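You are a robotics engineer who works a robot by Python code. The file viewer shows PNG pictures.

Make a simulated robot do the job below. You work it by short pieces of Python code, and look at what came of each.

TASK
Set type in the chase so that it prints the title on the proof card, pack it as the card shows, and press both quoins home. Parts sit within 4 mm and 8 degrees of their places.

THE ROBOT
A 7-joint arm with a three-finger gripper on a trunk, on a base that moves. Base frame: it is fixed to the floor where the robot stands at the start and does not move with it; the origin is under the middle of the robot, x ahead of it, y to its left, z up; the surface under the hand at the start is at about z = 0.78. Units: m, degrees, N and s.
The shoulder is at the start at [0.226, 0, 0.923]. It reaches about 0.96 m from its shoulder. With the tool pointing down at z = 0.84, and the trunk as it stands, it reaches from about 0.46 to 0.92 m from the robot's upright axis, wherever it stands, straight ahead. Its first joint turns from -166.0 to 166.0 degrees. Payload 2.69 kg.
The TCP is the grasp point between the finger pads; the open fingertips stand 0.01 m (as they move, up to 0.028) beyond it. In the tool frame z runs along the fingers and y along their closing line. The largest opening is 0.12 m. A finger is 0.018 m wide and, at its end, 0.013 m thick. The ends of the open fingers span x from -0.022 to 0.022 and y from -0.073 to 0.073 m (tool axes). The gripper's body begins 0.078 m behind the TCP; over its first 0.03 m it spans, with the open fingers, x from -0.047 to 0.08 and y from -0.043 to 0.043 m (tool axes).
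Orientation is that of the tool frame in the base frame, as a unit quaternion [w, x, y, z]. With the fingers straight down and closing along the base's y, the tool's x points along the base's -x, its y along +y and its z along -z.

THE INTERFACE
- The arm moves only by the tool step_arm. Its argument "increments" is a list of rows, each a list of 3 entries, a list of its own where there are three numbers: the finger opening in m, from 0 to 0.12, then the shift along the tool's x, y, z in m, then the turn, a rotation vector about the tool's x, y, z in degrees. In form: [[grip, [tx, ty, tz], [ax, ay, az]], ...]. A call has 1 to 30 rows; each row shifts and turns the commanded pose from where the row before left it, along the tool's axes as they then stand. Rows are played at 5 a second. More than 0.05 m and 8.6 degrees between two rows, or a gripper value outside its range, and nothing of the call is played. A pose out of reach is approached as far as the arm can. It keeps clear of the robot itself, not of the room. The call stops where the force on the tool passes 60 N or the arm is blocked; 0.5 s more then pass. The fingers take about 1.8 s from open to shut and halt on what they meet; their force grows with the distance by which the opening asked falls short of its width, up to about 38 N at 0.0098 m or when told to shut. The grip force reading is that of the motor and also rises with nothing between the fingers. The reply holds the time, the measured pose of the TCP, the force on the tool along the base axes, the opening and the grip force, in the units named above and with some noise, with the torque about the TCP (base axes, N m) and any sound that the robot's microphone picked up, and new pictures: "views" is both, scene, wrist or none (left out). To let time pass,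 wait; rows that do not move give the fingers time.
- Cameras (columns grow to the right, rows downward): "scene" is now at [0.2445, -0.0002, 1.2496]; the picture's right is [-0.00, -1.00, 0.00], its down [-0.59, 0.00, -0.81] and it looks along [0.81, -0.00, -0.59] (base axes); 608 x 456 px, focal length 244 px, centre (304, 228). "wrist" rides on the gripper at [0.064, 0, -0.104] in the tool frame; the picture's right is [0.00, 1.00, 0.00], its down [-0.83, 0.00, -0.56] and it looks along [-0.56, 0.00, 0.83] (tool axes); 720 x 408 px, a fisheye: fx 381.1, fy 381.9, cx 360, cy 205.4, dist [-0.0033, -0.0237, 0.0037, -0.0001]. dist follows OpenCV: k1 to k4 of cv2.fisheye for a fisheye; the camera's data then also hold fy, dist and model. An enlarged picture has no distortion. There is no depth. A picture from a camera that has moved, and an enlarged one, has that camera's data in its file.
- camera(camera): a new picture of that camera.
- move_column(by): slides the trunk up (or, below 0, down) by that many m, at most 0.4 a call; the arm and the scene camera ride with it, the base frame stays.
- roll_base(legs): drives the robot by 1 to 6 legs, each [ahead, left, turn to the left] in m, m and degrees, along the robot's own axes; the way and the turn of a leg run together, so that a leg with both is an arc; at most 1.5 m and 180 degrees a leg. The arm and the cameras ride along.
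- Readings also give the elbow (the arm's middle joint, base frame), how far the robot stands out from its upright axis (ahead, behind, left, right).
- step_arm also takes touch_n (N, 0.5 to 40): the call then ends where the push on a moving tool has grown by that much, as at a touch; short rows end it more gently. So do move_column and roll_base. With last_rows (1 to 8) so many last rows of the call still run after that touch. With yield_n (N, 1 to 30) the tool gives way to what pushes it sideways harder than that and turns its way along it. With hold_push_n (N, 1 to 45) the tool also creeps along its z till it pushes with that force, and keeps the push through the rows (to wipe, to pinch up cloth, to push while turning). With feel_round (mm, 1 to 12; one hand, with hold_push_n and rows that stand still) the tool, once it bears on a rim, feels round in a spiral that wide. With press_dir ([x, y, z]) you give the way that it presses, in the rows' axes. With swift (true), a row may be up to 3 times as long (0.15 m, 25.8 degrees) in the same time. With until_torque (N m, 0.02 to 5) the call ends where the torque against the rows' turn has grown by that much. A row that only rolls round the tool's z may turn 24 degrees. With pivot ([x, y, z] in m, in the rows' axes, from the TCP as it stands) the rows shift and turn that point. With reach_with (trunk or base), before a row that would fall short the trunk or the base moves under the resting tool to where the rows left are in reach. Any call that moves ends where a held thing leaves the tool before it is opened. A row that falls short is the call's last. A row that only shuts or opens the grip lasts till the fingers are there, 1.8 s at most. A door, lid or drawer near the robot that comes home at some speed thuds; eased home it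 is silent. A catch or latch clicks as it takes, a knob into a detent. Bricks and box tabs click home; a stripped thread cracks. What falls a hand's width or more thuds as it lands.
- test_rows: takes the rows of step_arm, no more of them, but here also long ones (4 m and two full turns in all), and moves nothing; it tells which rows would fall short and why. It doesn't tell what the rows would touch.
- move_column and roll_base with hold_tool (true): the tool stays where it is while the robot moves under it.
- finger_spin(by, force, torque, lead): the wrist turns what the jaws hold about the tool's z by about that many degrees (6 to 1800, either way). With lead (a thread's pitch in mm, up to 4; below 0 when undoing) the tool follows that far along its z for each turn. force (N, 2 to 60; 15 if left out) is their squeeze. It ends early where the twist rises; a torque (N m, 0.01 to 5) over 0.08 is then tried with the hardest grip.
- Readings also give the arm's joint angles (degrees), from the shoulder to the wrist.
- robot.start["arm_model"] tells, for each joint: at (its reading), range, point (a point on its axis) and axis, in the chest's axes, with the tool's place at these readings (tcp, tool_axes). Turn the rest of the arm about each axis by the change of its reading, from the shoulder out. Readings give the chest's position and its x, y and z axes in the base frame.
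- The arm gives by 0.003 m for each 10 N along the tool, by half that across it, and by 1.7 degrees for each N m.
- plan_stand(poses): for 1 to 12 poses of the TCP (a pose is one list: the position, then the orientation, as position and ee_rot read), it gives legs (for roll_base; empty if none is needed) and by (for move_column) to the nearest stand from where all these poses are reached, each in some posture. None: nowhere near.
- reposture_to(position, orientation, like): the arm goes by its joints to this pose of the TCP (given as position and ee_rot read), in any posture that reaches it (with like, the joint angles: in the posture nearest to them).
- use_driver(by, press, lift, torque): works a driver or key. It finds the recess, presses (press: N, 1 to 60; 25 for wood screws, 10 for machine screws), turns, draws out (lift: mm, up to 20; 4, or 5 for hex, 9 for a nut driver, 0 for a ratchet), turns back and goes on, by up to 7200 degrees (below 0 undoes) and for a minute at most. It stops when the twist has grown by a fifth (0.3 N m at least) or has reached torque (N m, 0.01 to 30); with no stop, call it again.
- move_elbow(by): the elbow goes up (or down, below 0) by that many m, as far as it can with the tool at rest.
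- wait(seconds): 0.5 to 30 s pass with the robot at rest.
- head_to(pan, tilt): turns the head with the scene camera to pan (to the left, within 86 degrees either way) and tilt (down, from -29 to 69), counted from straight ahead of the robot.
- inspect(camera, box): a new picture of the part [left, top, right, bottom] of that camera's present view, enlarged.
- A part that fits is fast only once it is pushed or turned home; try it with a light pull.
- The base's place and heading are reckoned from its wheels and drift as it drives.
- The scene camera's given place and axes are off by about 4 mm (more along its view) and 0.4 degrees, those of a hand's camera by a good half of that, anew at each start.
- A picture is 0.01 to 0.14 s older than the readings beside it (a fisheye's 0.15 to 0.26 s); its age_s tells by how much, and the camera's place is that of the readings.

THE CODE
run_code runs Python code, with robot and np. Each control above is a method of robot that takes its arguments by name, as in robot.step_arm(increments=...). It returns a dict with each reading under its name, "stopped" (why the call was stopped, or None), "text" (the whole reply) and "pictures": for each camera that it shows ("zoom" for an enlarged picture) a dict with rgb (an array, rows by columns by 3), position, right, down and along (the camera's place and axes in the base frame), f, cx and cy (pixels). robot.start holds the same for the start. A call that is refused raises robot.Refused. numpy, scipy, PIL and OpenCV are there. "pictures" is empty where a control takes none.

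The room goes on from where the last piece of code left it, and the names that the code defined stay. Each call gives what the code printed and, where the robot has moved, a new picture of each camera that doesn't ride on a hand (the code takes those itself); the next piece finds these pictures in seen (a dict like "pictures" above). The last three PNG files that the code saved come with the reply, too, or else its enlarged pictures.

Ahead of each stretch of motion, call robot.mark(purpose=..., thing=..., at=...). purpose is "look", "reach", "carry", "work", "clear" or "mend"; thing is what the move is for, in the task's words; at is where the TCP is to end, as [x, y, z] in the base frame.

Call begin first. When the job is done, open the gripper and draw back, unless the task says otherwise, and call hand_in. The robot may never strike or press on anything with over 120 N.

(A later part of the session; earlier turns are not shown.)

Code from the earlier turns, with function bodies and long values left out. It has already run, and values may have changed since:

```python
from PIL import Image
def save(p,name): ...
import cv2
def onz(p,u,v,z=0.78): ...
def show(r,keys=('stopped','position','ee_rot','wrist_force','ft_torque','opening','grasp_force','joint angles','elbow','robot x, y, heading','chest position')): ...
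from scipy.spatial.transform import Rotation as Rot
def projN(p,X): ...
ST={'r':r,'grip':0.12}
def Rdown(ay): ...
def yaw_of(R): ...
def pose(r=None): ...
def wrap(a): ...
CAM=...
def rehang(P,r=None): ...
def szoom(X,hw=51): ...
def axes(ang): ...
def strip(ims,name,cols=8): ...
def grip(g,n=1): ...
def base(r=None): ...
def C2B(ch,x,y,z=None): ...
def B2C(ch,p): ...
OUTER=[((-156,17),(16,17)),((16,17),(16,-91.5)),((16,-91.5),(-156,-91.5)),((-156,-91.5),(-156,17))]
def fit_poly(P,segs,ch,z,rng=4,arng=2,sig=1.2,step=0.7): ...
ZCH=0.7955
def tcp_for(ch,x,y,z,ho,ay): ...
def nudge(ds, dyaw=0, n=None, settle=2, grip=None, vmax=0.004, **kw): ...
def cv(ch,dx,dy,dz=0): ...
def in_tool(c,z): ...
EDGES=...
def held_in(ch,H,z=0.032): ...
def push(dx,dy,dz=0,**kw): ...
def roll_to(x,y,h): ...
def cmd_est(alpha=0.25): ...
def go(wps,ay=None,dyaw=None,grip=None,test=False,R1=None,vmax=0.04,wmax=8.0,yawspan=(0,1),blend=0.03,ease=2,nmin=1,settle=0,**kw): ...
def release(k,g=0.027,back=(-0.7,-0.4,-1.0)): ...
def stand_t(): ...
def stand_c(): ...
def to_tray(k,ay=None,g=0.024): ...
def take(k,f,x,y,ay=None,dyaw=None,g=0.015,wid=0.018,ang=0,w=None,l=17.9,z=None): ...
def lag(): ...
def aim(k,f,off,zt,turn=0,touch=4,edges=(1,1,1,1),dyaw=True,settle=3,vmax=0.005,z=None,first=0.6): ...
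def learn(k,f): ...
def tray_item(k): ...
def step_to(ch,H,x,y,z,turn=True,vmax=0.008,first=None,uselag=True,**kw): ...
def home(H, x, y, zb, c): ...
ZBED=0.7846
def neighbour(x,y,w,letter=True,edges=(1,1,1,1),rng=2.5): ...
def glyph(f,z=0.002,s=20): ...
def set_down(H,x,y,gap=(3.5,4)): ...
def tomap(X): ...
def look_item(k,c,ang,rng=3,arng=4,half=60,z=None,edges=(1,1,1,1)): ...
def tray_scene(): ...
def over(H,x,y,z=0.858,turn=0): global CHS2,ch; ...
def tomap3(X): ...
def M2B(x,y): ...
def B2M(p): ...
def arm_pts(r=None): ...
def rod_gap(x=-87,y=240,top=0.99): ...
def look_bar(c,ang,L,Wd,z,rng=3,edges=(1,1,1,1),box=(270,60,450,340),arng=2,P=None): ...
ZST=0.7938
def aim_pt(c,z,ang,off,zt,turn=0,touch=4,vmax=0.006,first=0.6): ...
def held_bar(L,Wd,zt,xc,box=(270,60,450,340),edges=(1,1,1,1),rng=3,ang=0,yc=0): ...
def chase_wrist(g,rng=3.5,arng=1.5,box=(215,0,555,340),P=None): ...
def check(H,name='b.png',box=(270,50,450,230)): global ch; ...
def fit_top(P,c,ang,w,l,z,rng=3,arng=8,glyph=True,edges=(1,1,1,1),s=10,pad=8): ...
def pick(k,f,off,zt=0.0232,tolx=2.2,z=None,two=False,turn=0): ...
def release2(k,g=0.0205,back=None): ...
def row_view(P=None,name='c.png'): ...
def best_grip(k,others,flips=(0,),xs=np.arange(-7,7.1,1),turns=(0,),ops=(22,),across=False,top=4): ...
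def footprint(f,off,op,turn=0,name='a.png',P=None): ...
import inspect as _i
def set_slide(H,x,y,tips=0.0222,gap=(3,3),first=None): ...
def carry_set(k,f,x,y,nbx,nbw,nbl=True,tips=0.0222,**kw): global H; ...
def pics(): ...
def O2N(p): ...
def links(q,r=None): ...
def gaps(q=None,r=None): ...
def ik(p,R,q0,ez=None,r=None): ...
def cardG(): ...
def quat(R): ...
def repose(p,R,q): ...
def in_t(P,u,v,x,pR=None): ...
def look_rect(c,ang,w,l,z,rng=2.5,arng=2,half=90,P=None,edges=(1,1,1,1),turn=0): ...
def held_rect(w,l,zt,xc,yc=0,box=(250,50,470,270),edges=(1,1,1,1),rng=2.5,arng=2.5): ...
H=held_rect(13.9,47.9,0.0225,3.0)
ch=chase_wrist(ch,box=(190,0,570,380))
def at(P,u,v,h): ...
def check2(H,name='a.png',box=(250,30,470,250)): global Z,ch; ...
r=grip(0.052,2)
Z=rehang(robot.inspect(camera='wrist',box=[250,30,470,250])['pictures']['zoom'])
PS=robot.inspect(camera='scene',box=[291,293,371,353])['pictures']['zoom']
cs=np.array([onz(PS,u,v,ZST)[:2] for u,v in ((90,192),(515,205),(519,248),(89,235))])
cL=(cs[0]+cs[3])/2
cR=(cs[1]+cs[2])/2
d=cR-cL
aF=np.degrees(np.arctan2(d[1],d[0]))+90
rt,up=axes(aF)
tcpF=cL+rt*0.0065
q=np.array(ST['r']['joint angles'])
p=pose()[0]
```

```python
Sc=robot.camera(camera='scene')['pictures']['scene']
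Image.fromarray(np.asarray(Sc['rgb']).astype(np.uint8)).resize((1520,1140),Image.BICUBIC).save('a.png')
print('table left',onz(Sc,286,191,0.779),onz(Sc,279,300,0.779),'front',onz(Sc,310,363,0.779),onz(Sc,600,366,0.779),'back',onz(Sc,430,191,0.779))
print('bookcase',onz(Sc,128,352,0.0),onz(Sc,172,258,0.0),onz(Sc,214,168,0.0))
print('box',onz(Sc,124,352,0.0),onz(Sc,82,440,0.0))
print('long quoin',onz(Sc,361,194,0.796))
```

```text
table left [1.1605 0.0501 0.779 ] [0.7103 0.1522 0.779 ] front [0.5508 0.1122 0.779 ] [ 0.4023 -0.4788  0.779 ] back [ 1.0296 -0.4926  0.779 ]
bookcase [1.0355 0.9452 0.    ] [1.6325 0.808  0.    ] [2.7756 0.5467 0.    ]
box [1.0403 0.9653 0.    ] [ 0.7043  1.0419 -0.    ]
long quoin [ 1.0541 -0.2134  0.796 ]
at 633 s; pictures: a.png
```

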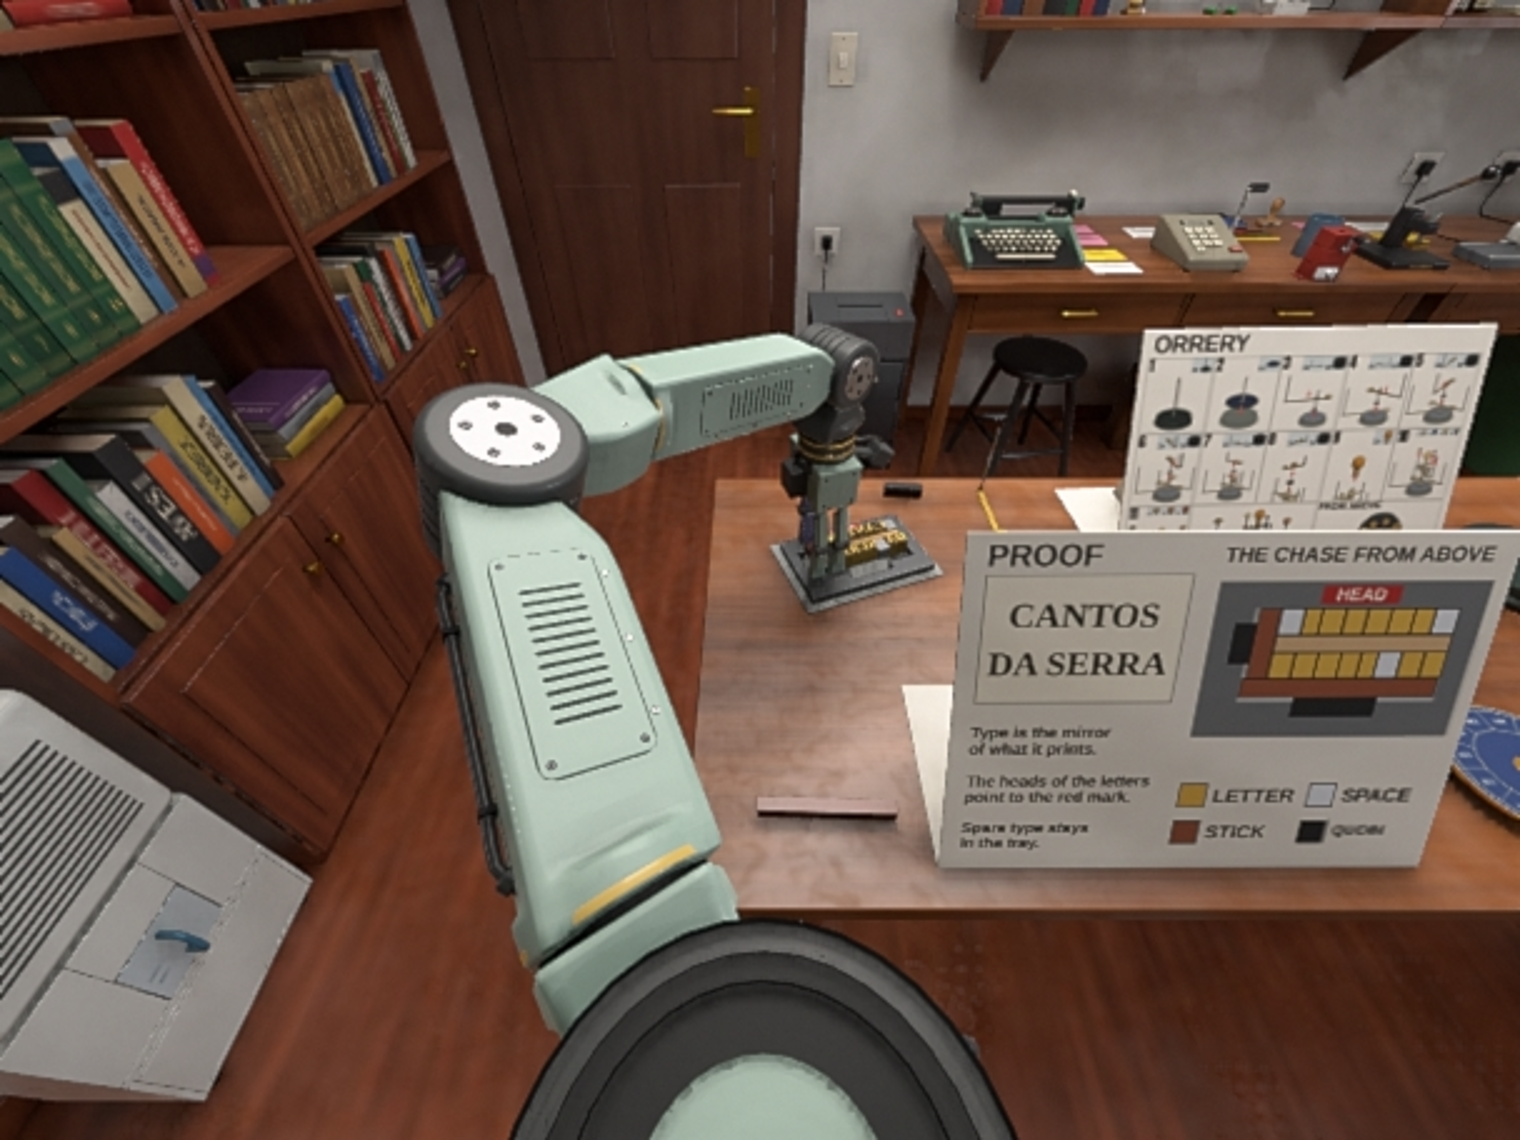

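```python
p=pose()[0]
r=go([p+[0,0,0.045],p+[-0.02,0.01,0.085]],grip=lambda x:0.023 if x[2]>p[2]+0.04 else 0.052,blend=0.025); show(r,('stopped','position','opening'))
ST['after']=szoom(C2B(CHS2,-65.,-25.,0.80)); Image.fromarray(np.asarray(ST['after']['rgb']).astype(np.uint8)[90:370,100:520]).resize((1050,700),Image.BICUBIC).save('c.png')
robot.mark(purpose='reach',thing='foot stick',at=[*tcpF,0.816])
c0,h0=base(); rt,up=axes(h0); r=roll_to(*(c0-0.05*up),h0); show(r,('stopped','robot x, y, heading','position'))
PS=szoom(np.array([*(cL+cR)/2,ZST]),45); save(PS,'b.png')
fs=fit_top(PS,(cL+cR)/2,aF,129.5,13.6,ZST,rng=6,arng=2,glyph=False,s=5,pad=12); print(fs['c'],fs['ang'],fs['w'],fs['l'],fs['score'],fs['d']); strip([fs['im']],'a.png')
```

```text
stopped: None | position: [0.9144, -0.0285, 0.9097] | opening: 0.0226
stopped: None | robot x, y, heading: [0.1121, 0.2345, -13.2] | position: [0.8657, -0.0184, 0.9095]
[0.62   0.0452] -15.339845222100102 129.79990420893543 13.406513017279611 14.50096209763182 (np.float64(-0.4500373486605078), np.float64(0.6968909043595835), np.float64(0.0004495374754533122))
at 636 s; pictures: scene, c.png, b.png, a.png
```

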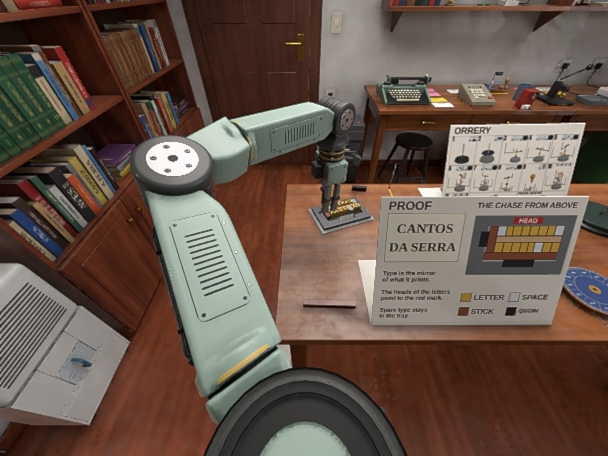

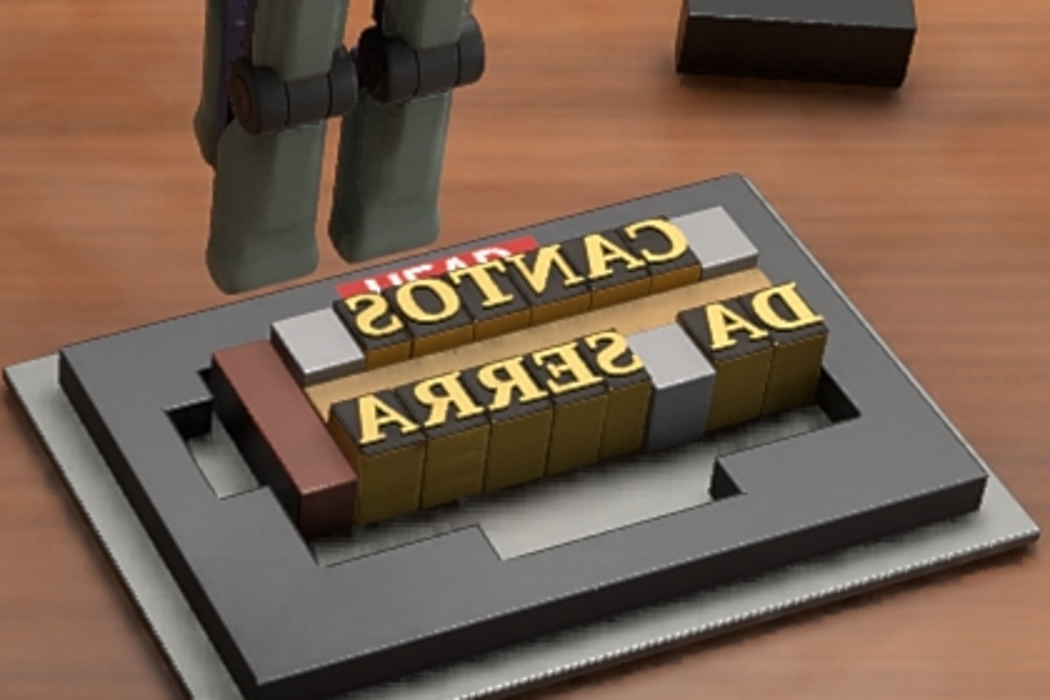

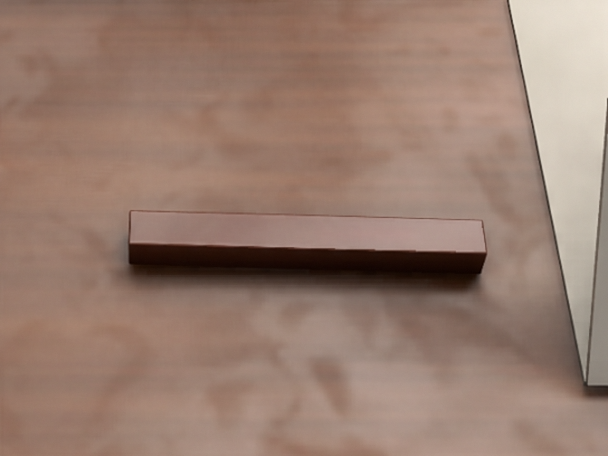

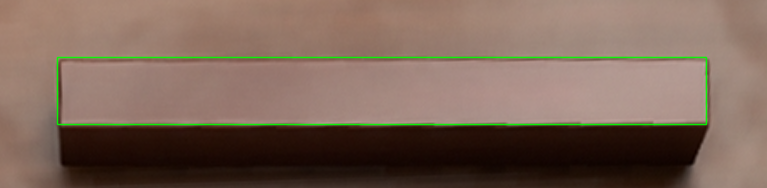

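```python
aF=fs['ang']; rt,up=axes(aF); endL=fs['c']-rt*0.0647+[-0.002,0.002]; h=np.array([*(endL+rt*0.0045),0.848])
r=go([[0.77,0.095,0.915],h+[0,0,0.05],h],ay=aF+180,blend=0.06,settle=3); show(r,('stopped','position','wrist_force','joint angles','elbow')); print(gaps())
def look_end(end,ang,z,Wd=13.8,n=50,box=(270,0,450,180),rng=4,arng=1.5):
    # the left n mm of a bar, from its left end
    P=rehang(robot.inspect(camera='wrist',box=list(box))['pictures']['zoom']); rt,up=axes(ang)
    f=fit_top(P,end+rt*n/2000,ang,n,Wd,z,rng=rng,arng=arng,glyph=False,edges=(1,0,1,1),s=8,pad=10); f['P']=P; rt,up=axes(f['ang']); f['end']=f['c']-rt*n/2000
    print('left end in tool',in_tool(f['end'],z).round(2),'yaw off',round(wrap(f['ang']+180-yaw_of(pose()[1])),2),'width',round(f['l'],2),'score',round(f['score'],1))
    strip([f['im'],cv2.resize(np.asarray(P['rgb']).astype(np.uint8),(570,570))],'a.png'); return f
f=look_end(endL,aF,ZST)
```

```text
stopped: None | position: [0.634, 0.1083, 0.8463] | wrist_force: [1.1, 0.3, -0.1] | joint angles: [-72.3, 105.7, 85.6, 140.3, 76.8, 81.0, 24.0] | elbow: [0.5458, 0.4518, 1.1331]
[0.162, 0.547]
left end in tool [-1.5   1.7  52.51] yaw off 0.3 width 13.63 score 8.1
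at 639 s; pictures: scene, a.png
```

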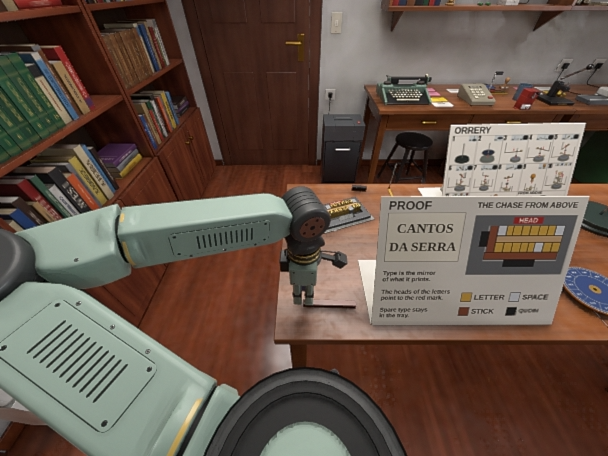

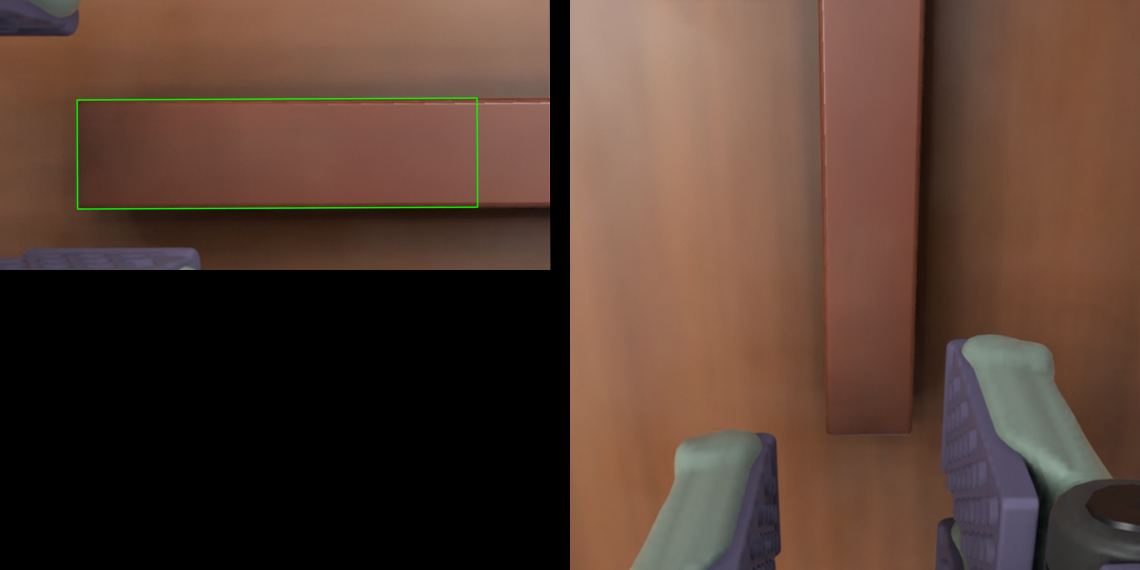

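```python
r=aim_pt(f['end'],ZST,f['ang'],(-4.8,0),0.0225,touch=3,vmax=0.006,first=0.6)
f=look_end(f['end'],f['ang'],ZST,n=45)
```

```text
asked [ 3.3  1.7 30. ] lag [ 2.2 -0.6 -1.3] None [0.0, -0.4, -0.1]
left end in tool [-4.84 -1.77 21.85] yaw off 0.3 width 13.63 score 8.5
at 641 s; pictures: scene, a.png
```

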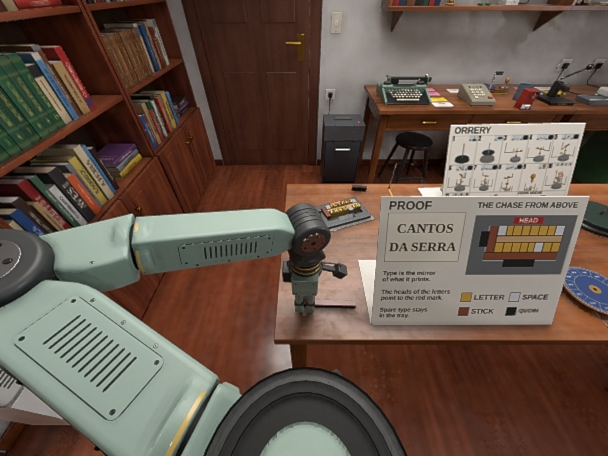

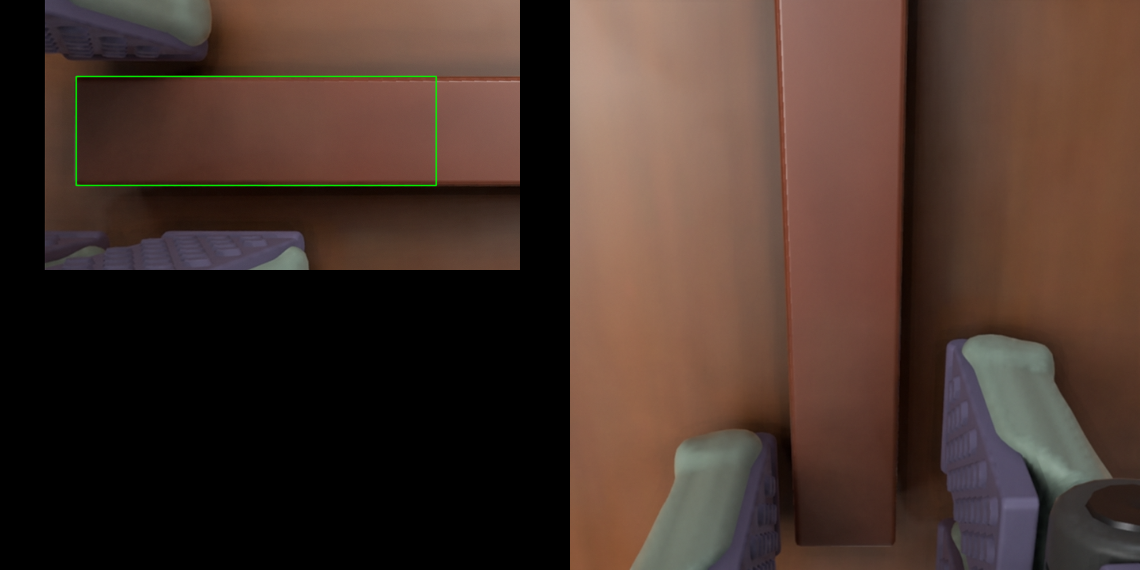

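```python
r=grip(0.0085,2); show(r,('wrist_force','opening','grasp_force','position'))
def held_end(zt,x0=-4.8,n=45,Wd=13.8):
    P=rehang(robot.inspect(camera='wrist',box=[265,0,455,190])['pictures']['zoom'])
    Rn=Rdown(180); Q=dict(P,position=Rn@CAM['position'],right=Rn@CAM['right'],down=Rn@CAM['down'],along=Rn@CAM['along'])
    f=fit_top(Q,(Rn@np.array([(x0+n/2)/1000,0,0]))[:2],0,n,Wd,-zt,rng=2,arng=1.5,glyph=False,s=8,pad=10,edges=(1,0,1,1)); rt,up=axes(f['ang'])
    e=1000*Rn.T@np.array([*(f['c']-rt*n/2000),0]); f['ho']=e[:2]; f['dang']=f['ang']; f['zt']=zt; f['P']=P; f['Q']=Q
    print('held end',e[:2].round(2),'turned',round(f['dang'],2),'width',round(f['l'],2),'score',round(f['score'],1)); strip([f['im'],cv2.resize(np.asarray(P['rgb']).astype(np.uint8),(570,570))],'a.png'); return f
H=held_end(0.0222); H0=H
```

```text
wrist_force: [1.0, -0.4, 1.1] | opening: 0.0143 | grasp_force: 18.8 | position: [0.6307, 0.1066, 0.8156]
held end [-4.88  0.13] turned 0.75 width 13.72 score 9.1
at 642 s; pictures: scene, a.png
```

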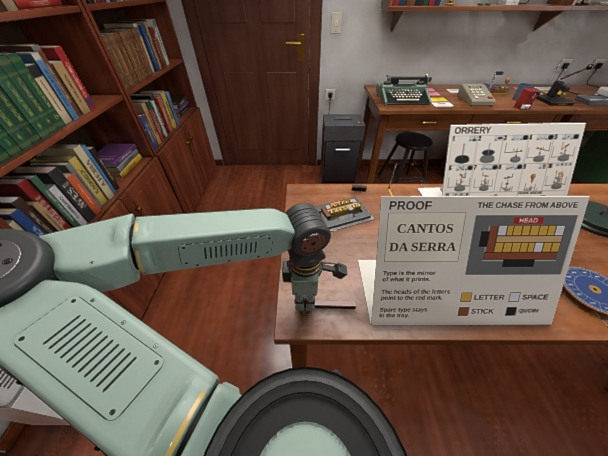

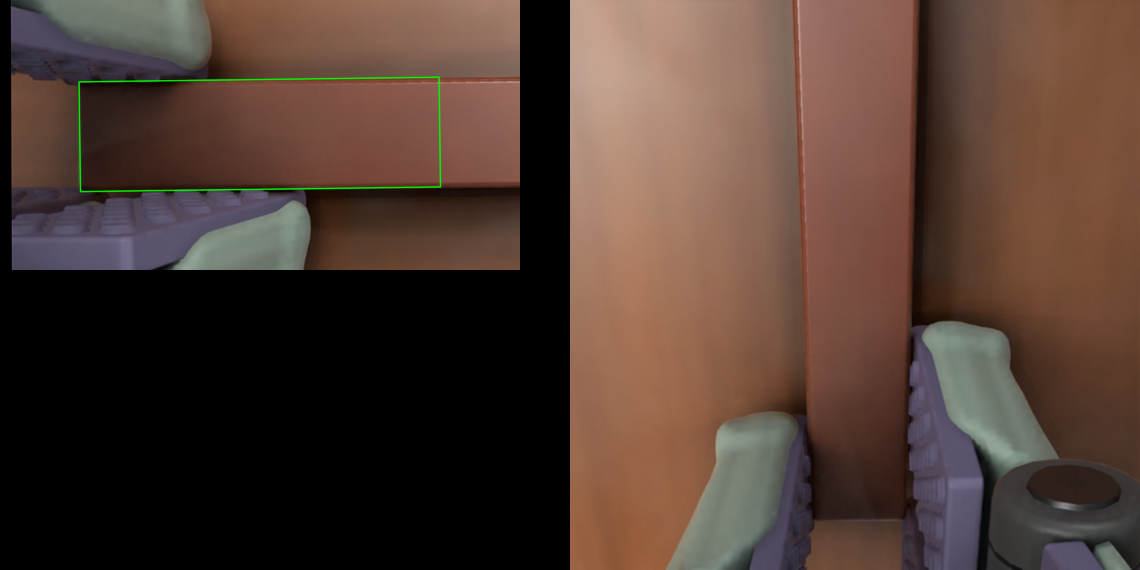

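```python
H['h']=0.015; H['turn']=0; H['k']='foot'
ay=ch['ang']+180-H['dang']; h=tcp_for(ch,-132.0,-60.0,0.858,H['ho'],ay); p=pose()[0]
robot.mark(purpose='carry',thing='foot stick to its place in the chase',at=list(tcp_for(ch,-129.7,-55.3,0.829,H['ho'],ay)))
r=go([p+[0,0.003,0.06],[0.79,0.10,0.885],h+[0,0,0.025],h],ay=ay,blend=0.04,yawspan=(0.2,0.85),vmax=0.035,settle=3); show(r,('stopped','position','wrist_force','opening','joint angles','elbow'))
Hn=held_end(0.0222); H.update(ho=Hn['ho'],dang=Hn['dang'])
ch=chase_wrist(ch,rng=4); c,a=held_in(ch,H); Image.fromarray(ch['im']).save('b.png')
PS=szoom(C2B(ch,-65.,-45.,0.81)); Image.fromarray(np.asarray(PS['rgb']).astype(np.uint8)[90:370,100:520]).resize((1050,700),Image.BICUBIC).save('c.png')
```

```text
stopped: None | position: [0.8991, -0.037, 0.8583] | wrist_force: [0.4, -0.4, -0.7] | opening: 0.0143 | joint angles: [-31.5, 102.6, 96.7, 77.4, 76.3, 86.2, 25.3] | elbow: [0.6802, 0.251, 1.108]
held end [-5.44  0.07] turned 0.58 width 13.67 score 11.5
chase [ 0.9735 -0.157 ] 7.31 moved [-0.68 -1.51 -0.13] dz 0.4 score 3.77 36
held centre in the chase [-133.76  -58.5 ] turned -0.41 tilt [ 0.09 -0.24] z 0.8583
at 645 s; pictures: scene, a.png, b.png, c.png
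```

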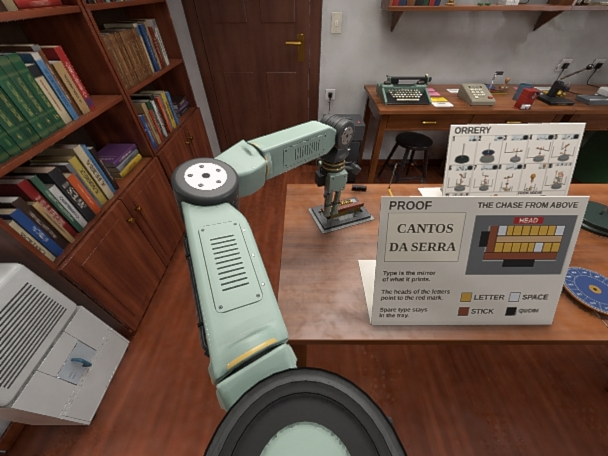

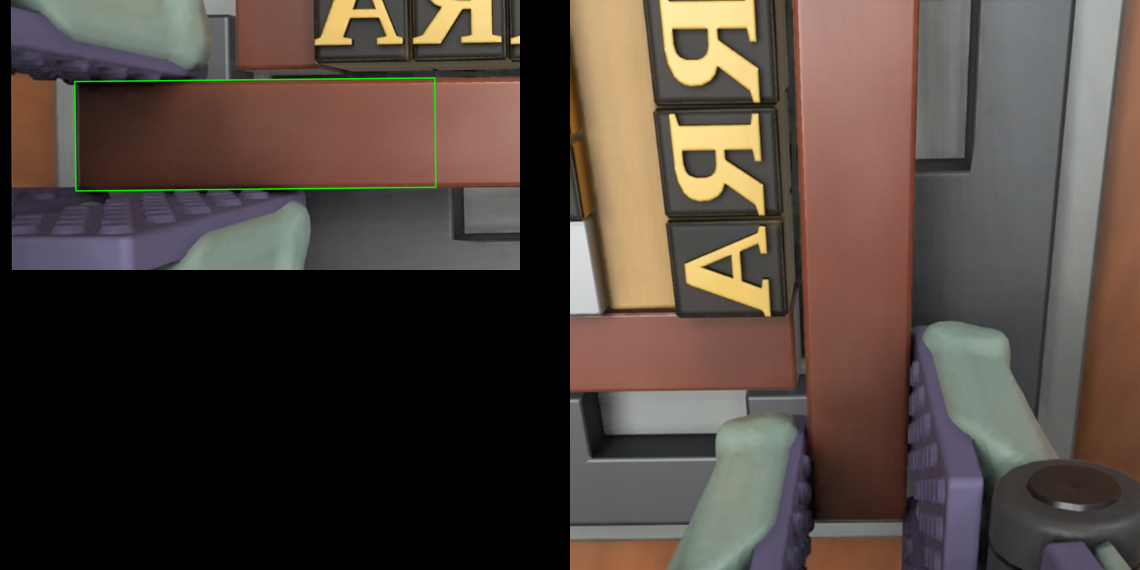

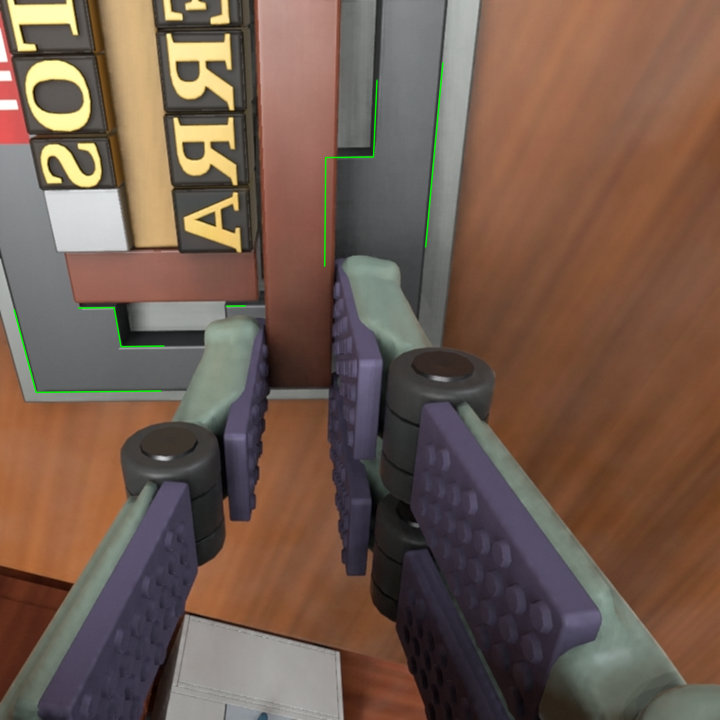

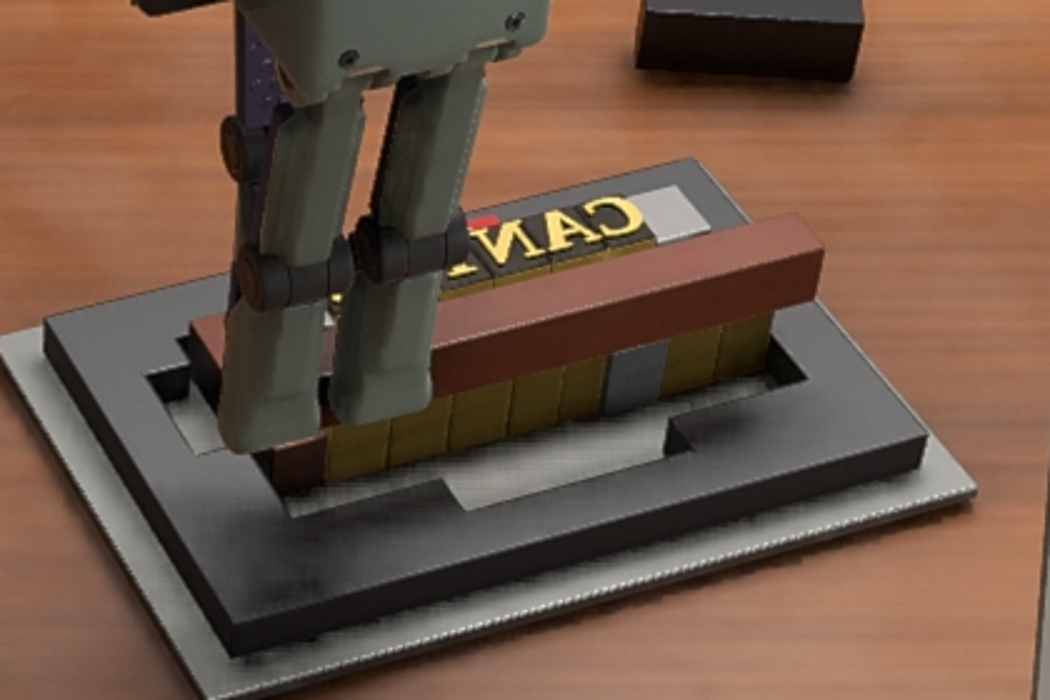

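```python
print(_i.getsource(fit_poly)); print(OUTER, EDGES)
def scene_fit():
    global CHS2,PS
    PS=szoom(C2B(CHS2,-65.,-45.,0.80),45); CHS2=fit_poly(PS,OUTER,CHS2,ZCH,rng=4,arng=1,step=0.5); print('scene chase',CHS2['o'],round(CHS2['ang'],2),round(CHS2['score'],2))
def big(P,X,hw=60,k=7):
    u,v=projN(P,X); u0,v0=int(u-hw),int(v-hw); im=np.asarray(P['rgb']).astype(np.uint8)
    M=np.array([[k,0,-u0*k+(k-1)/2],[0,k,-v0*k+(k-1)/2]],float); return cv2.warpAffine(im,M,(2*hw*k,2*hw*k),flags=cv2.INTER_CUBIC),(u0,v0,k)
def line3(im,T,P,pts,col):
    u0,v0,k=T; uv=(projN(P,np.array(pts))-[u0,v0])*k; cv2.polylines(im,[np.int32(uv*16)],False,col,1,cv2.LINE_AA,4)
def stick_pts(H,L=129.4,sag=0.0,dyaw=0.0):
    p,R=pose(); Rs=R@Rot.from_euler('zy',[-H['dang']-dyaw,-sag],degrees=True).as_matrix(); o=p+R@np.array([H['ho'][0]/1000,H['ho'][1]/1000,H['zt']])
    X=lambda x,y,z:(lambda w:np.array([*B2C(ch,w),1000*(w[2]-ch['dz']-ZBED)]))(o+Rs@np.array([x,y,z])/1000)
    return {k:X(*v) for k,v in dict(LtH=(0,-7,0),LtF=(0,7,0),LbF=(0,7,15),RtH=(L,-7,0),RtF=(L,7,0),RbF=(L,7,15),Lb=(0,0,15),Rb=(L,0,15)).items()}
def S2(c): return C2B(CHS2,np.array(c[0]),np.array(c[1]),ZBED+c[2]/1000)
def far_view(H,name='c.png',**kw):
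    scene_fit(); s=stick_pts(H,**kw); print('left bottom',s['Lb'].round(1),'right bottom',s['Rb'].round(1))
    im,T=big(PS,S2((-12,-55,(s['Rb'][2]+20)/2)),hw=62,k=6); raw=im.copy()
    line3(im,T,PS,[S2(s[k]) for k in ('LtH','RtH','RtF','RbF','LbF')],(0,255,0)); line3(im,T,PS,[S2(s[k]) for k in ('RtF','LtF')],(0,255,0))
    line3(im,T,PS,[S2((x,y,10.9)) for x,y in ((0,-30),(0,-65),(-37,-65),(-37,-76),(-60,-76))],(0,200,255)); line3(im,T,PS,[S2((*q,10.9)) for q in list(OUTER)+[OUTER[0]]],(0,200,255))
    Image.fromarray(np.hstack([raw,im])).save(name); return s
H['ho']=np.array([-5.15,0.07]); s=far_view(H)
```

```text
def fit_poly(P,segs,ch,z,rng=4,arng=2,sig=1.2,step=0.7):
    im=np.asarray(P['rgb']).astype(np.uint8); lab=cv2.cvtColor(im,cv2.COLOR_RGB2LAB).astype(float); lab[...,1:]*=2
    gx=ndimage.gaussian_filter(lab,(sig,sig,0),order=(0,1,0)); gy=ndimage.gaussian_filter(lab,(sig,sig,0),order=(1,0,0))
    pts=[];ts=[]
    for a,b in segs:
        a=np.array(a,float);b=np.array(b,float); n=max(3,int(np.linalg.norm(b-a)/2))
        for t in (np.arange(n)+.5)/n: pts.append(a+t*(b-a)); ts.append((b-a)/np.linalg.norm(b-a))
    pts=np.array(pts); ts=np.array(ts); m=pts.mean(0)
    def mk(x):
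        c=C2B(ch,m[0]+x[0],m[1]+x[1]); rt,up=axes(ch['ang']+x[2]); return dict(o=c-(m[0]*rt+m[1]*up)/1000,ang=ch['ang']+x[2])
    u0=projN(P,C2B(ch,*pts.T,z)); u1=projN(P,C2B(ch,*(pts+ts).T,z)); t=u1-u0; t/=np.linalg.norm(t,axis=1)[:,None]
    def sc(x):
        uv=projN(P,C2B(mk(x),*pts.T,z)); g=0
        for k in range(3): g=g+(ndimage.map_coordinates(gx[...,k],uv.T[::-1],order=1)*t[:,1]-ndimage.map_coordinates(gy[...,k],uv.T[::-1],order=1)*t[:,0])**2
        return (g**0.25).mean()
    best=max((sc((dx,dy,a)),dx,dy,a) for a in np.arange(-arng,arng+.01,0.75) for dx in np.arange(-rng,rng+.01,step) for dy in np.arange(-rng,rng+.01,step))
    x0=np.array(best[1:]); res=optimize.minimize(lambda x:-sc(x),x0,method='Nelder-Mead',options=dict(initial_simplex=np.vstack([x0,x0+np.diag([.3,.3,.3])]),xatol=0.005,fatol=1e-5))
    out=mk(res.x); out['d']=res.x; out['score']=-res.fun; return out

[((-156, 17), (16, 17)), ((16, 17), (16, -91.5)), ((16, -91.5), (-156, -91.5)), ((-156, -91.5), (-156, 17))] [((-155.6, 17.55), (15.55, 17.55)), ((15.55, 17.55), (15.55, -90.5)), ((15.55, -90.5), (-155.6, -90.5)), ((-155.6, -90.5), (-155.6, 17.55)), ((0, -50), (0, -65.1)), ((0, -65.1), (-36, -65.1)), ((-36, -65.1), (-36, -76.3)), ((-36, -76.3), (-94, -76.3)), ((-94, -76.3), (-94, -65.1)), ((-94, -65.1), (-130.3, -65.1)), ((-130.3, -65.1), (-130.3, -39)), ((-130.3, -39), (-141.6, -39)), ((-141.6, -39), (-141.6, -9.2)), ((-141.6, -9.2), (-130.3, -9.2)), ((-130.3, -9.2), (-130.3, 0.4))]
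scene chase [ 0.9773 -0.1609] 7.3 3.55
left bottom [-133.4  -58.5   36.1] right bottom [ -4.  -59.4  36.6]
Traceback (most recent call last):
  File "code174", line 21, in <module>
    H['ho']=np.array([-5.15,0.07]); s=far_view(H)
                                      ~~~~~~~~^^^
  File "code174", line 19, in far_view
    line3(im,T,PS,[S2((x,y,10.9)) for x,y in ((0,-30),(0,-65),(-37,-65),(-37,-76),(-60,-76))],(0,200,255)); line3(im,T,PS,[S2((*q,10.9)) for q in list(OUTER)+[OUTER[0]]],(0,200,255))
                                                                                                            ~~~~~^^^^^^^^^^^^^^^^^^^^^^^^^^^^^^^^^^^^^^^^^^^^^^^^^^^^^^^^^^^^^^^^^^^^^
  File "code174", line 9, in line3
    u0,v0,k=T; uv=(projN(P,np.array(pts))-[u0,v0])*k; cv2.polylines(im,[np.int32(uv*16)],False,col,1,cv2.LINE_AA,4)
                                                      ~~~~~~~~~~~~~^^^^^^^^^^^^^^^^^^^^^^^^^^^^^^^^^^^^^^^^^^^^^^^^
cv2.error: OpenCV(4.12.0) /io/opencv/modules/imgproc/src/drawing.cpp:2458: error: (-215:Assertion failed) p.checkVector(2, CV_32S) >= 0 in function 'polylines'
at 645 s; pictures: 783_zoom.png
```

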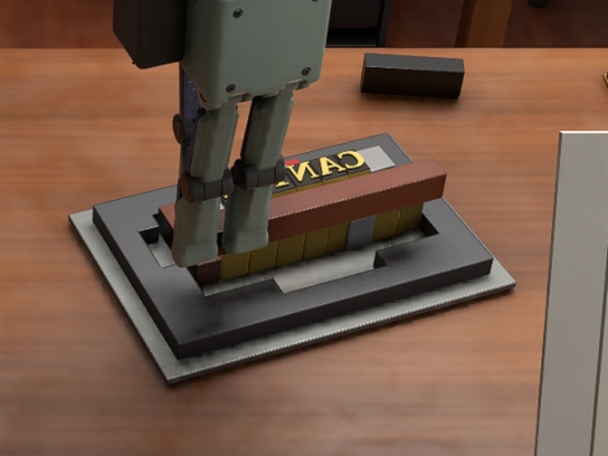

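```python
SEG=[EDGES[i] for i in (1,2,3,5,6,7,8,9)]+[((0,-52),(0,-65.1))]
def scene_fit():
    global CHS3,PS
    PS=szoom(C2B(CHS2,-65.,-45.,0.80),45); CHS3=fit_poly(PS,SEG,CHS3,ZCH,rng=1.5,arng=0.75,step=0.5,sig=0.9); print('scene chase',CHS3['o'],round(CHS3['ang'],2),round(CHS3['score'],2))
CHS3=dict(CHS2)
def S2(c): return C2B(CHS3,np.array(float(c[0])),np.array(float(c[1])),ZBED+c[2]/1000)
def far_view(H,name='c.png',**kw):
    scene_fit(); s=stick_pts(H,**kw); print('left bottom',s['Lb'].round(1),'right bottom',s['Rb'].round(1))
    im,T=big(PS,S2((-12,-55,(s['Rb'][2]+20)/2)),hw=62,k=6); raw=im.copy()
    line3(im,T,PS,[S2(s[k]) for k in ('LtH','RtH','RtF','RbF','LbF')],(0,255,0)); line3(im,T,PS,[S2(s[k]) for k in ('RtF','LtF')],(0,255,0))
    for a,b in EDGES: line3(im,T,PS,[S2((*a,10.9)),S2((*b,10.9))],(0,200,255))
    Image.fromarray(np.hstack([raw,im])).save(name); return s
s=far_view(H)
```

```text
scene chase [ 0.9762 -0.1605] 7.27 4.21
left bottom [-133.4  -58.5   36.1] right bottom [ -4.  -59.4  36.6]
at 645 s; pictures: c.png
```

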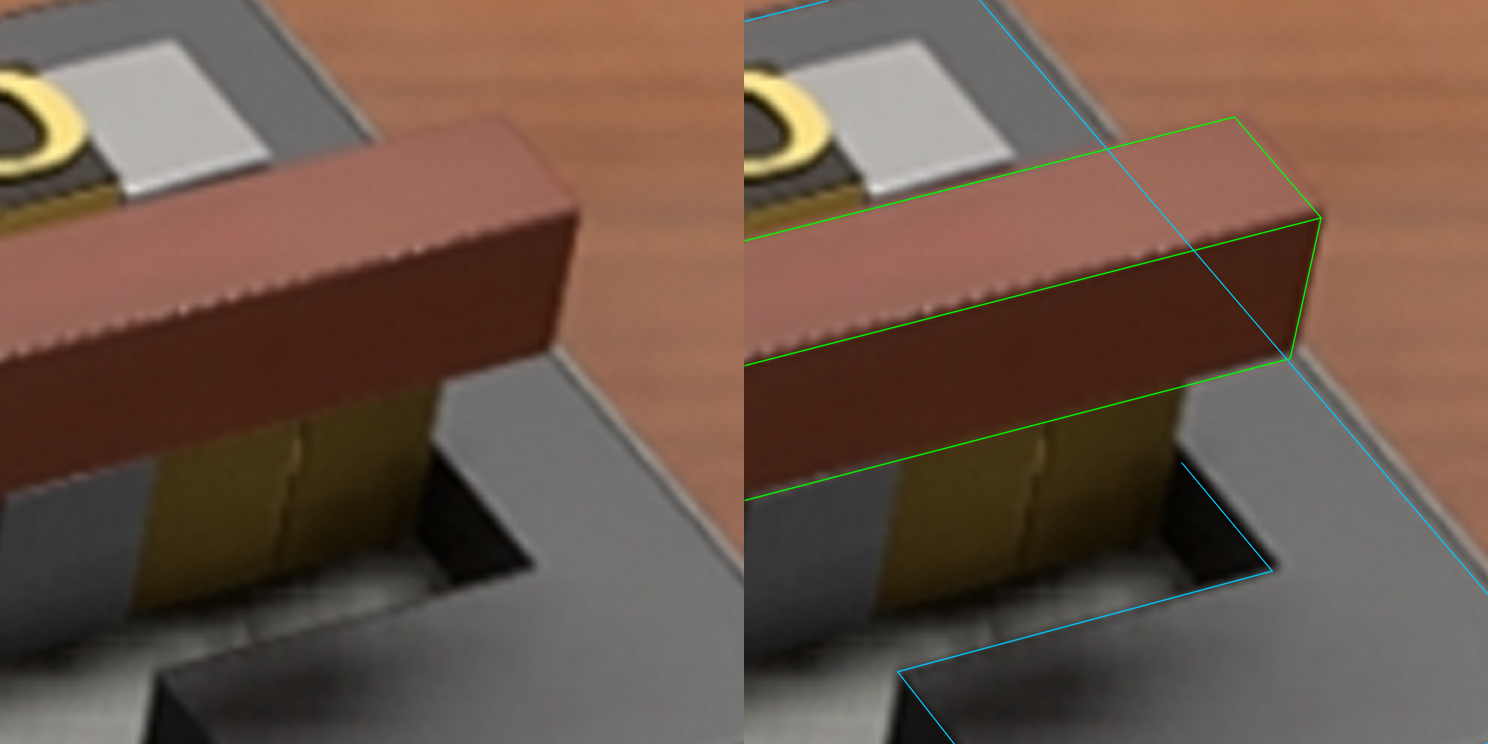

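```python
def check3(H,name='a.png',**kw):
    global ch
    ch=chase_wrist(ch,rng=3,arng=0.8); Hn=held_end(0.0222); H['dang']=Hn['dang']
    strip([ch['im'],np.asarray(Hn['P']['rgb']).astype(np.uint8)],name); return far_view(H,**kw)
p,R=pose(); L=lag(); print(L)
r=nudge(cv(ch,0.5,-0.5,13.6-36.3)-0.6*L,dyaw=0.4,vmax=0.007,settle=3,touch_n=3); print(r['stopped'],r['mean force'])
s=check3(H)
```

```text
[ 0.3016 -1.4204 -0.225 ]
None [-0.18, 0.12, -0.33]
chase [ 0.975  -0.1559] 7.36 moved [-0.42  1.59  0.07] dz -0.8 score 3.72 29
held end [-4.92  0.07] turned 0.56 width 13.64 score 10.2
scene chase [ 0.9761 -0.1604] 7.33 4.49
left bottom [-133.   -59.6   13.5] right bottom [ -3.6 -59.6  13.7]
at 647 s; pictures: scene, a.png, c.png
```

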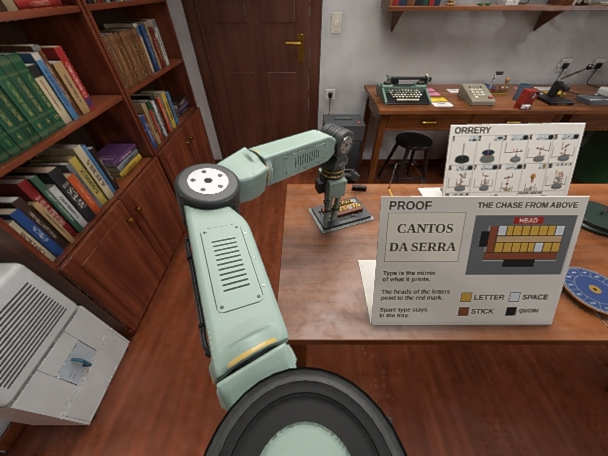

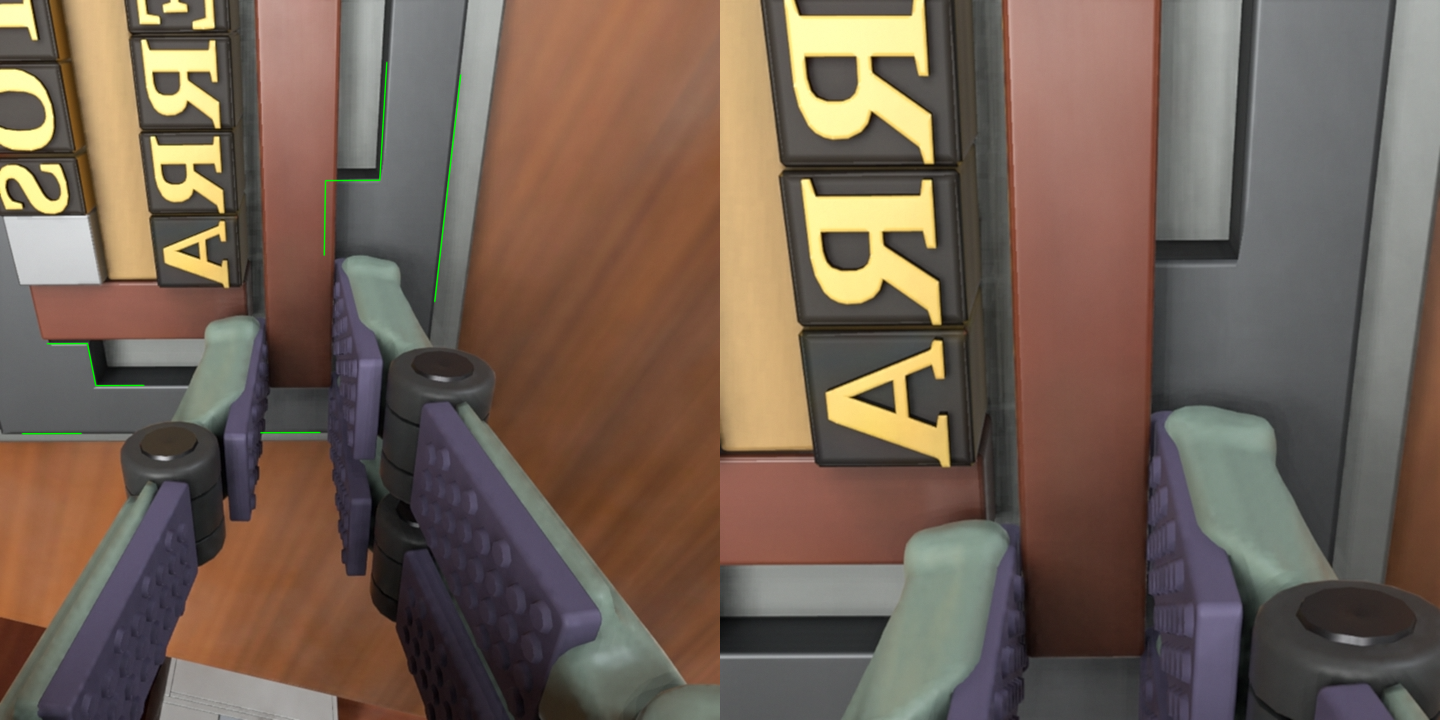

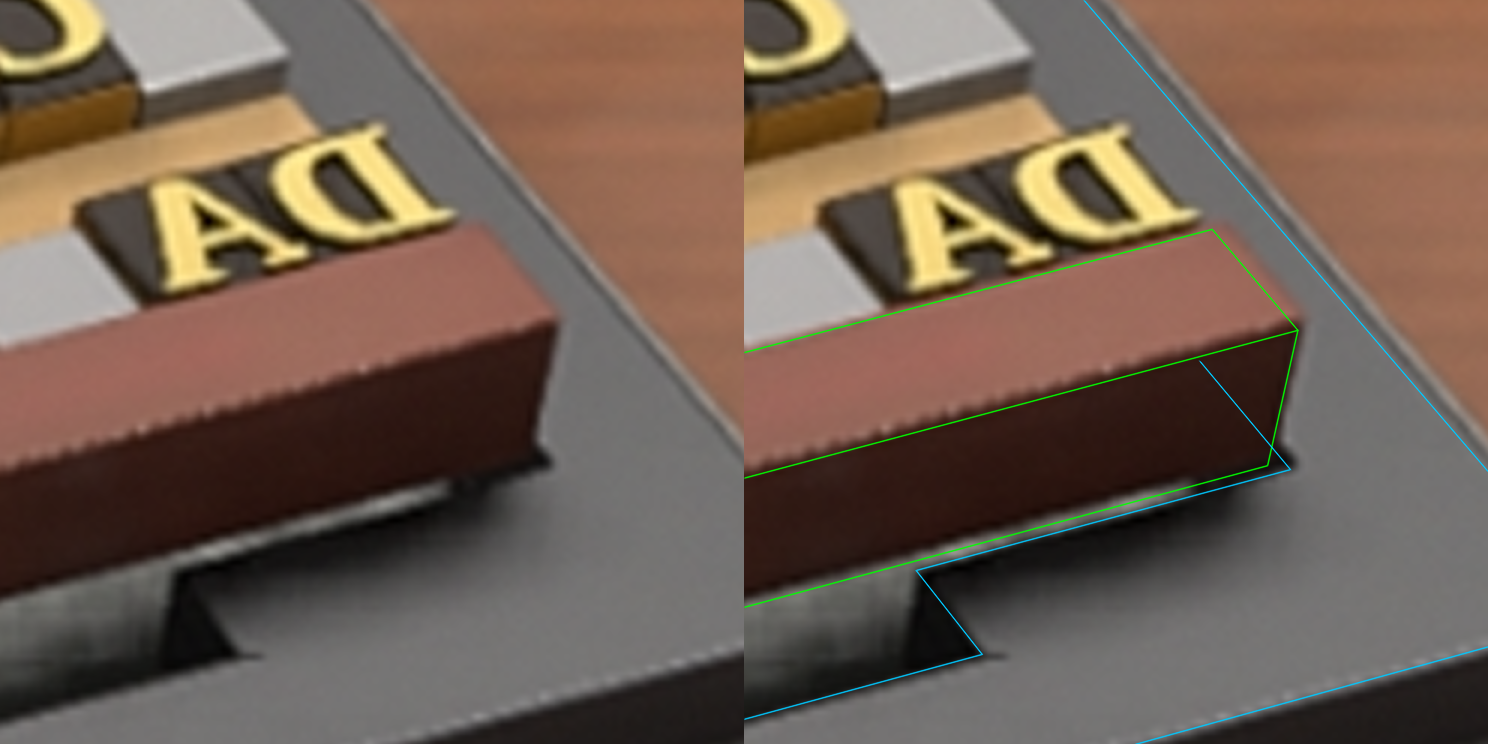

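```python
robot.mark(purpose='work',thing='foot stick against the second line',at=list(pose()[0]+cv(ch,0.6,4.3,-0.8)/1000))
r=nudge([cv(ch,0.6,2.0,-0.8),cv(ch,0,2.3,0)],vmax=0.0013,settle=3,touch_n=4); print(r['stopped'],r.get('mean force'),r['ft_torque'])
s=check3(H)
```

```text
None [-0.17, 0.25, -0.09] [0.0, 0.01, -0.01]
chase [ 0.975  -0.1569] 7.38 moved [ 0.99 -0.22  0.02] dz 0.0 score 4.1 31
held end [-4.93  0.06] turned 0.57 width 13.68 score 10.2
scene chase [ 0.976  -0.1605] 7.28 4.3
left bottom [-132.4  -55.    13.2] right bottom [ -3.  -55.1  13.4]
at 649 s; pictures: scene, a.png, c.png
```

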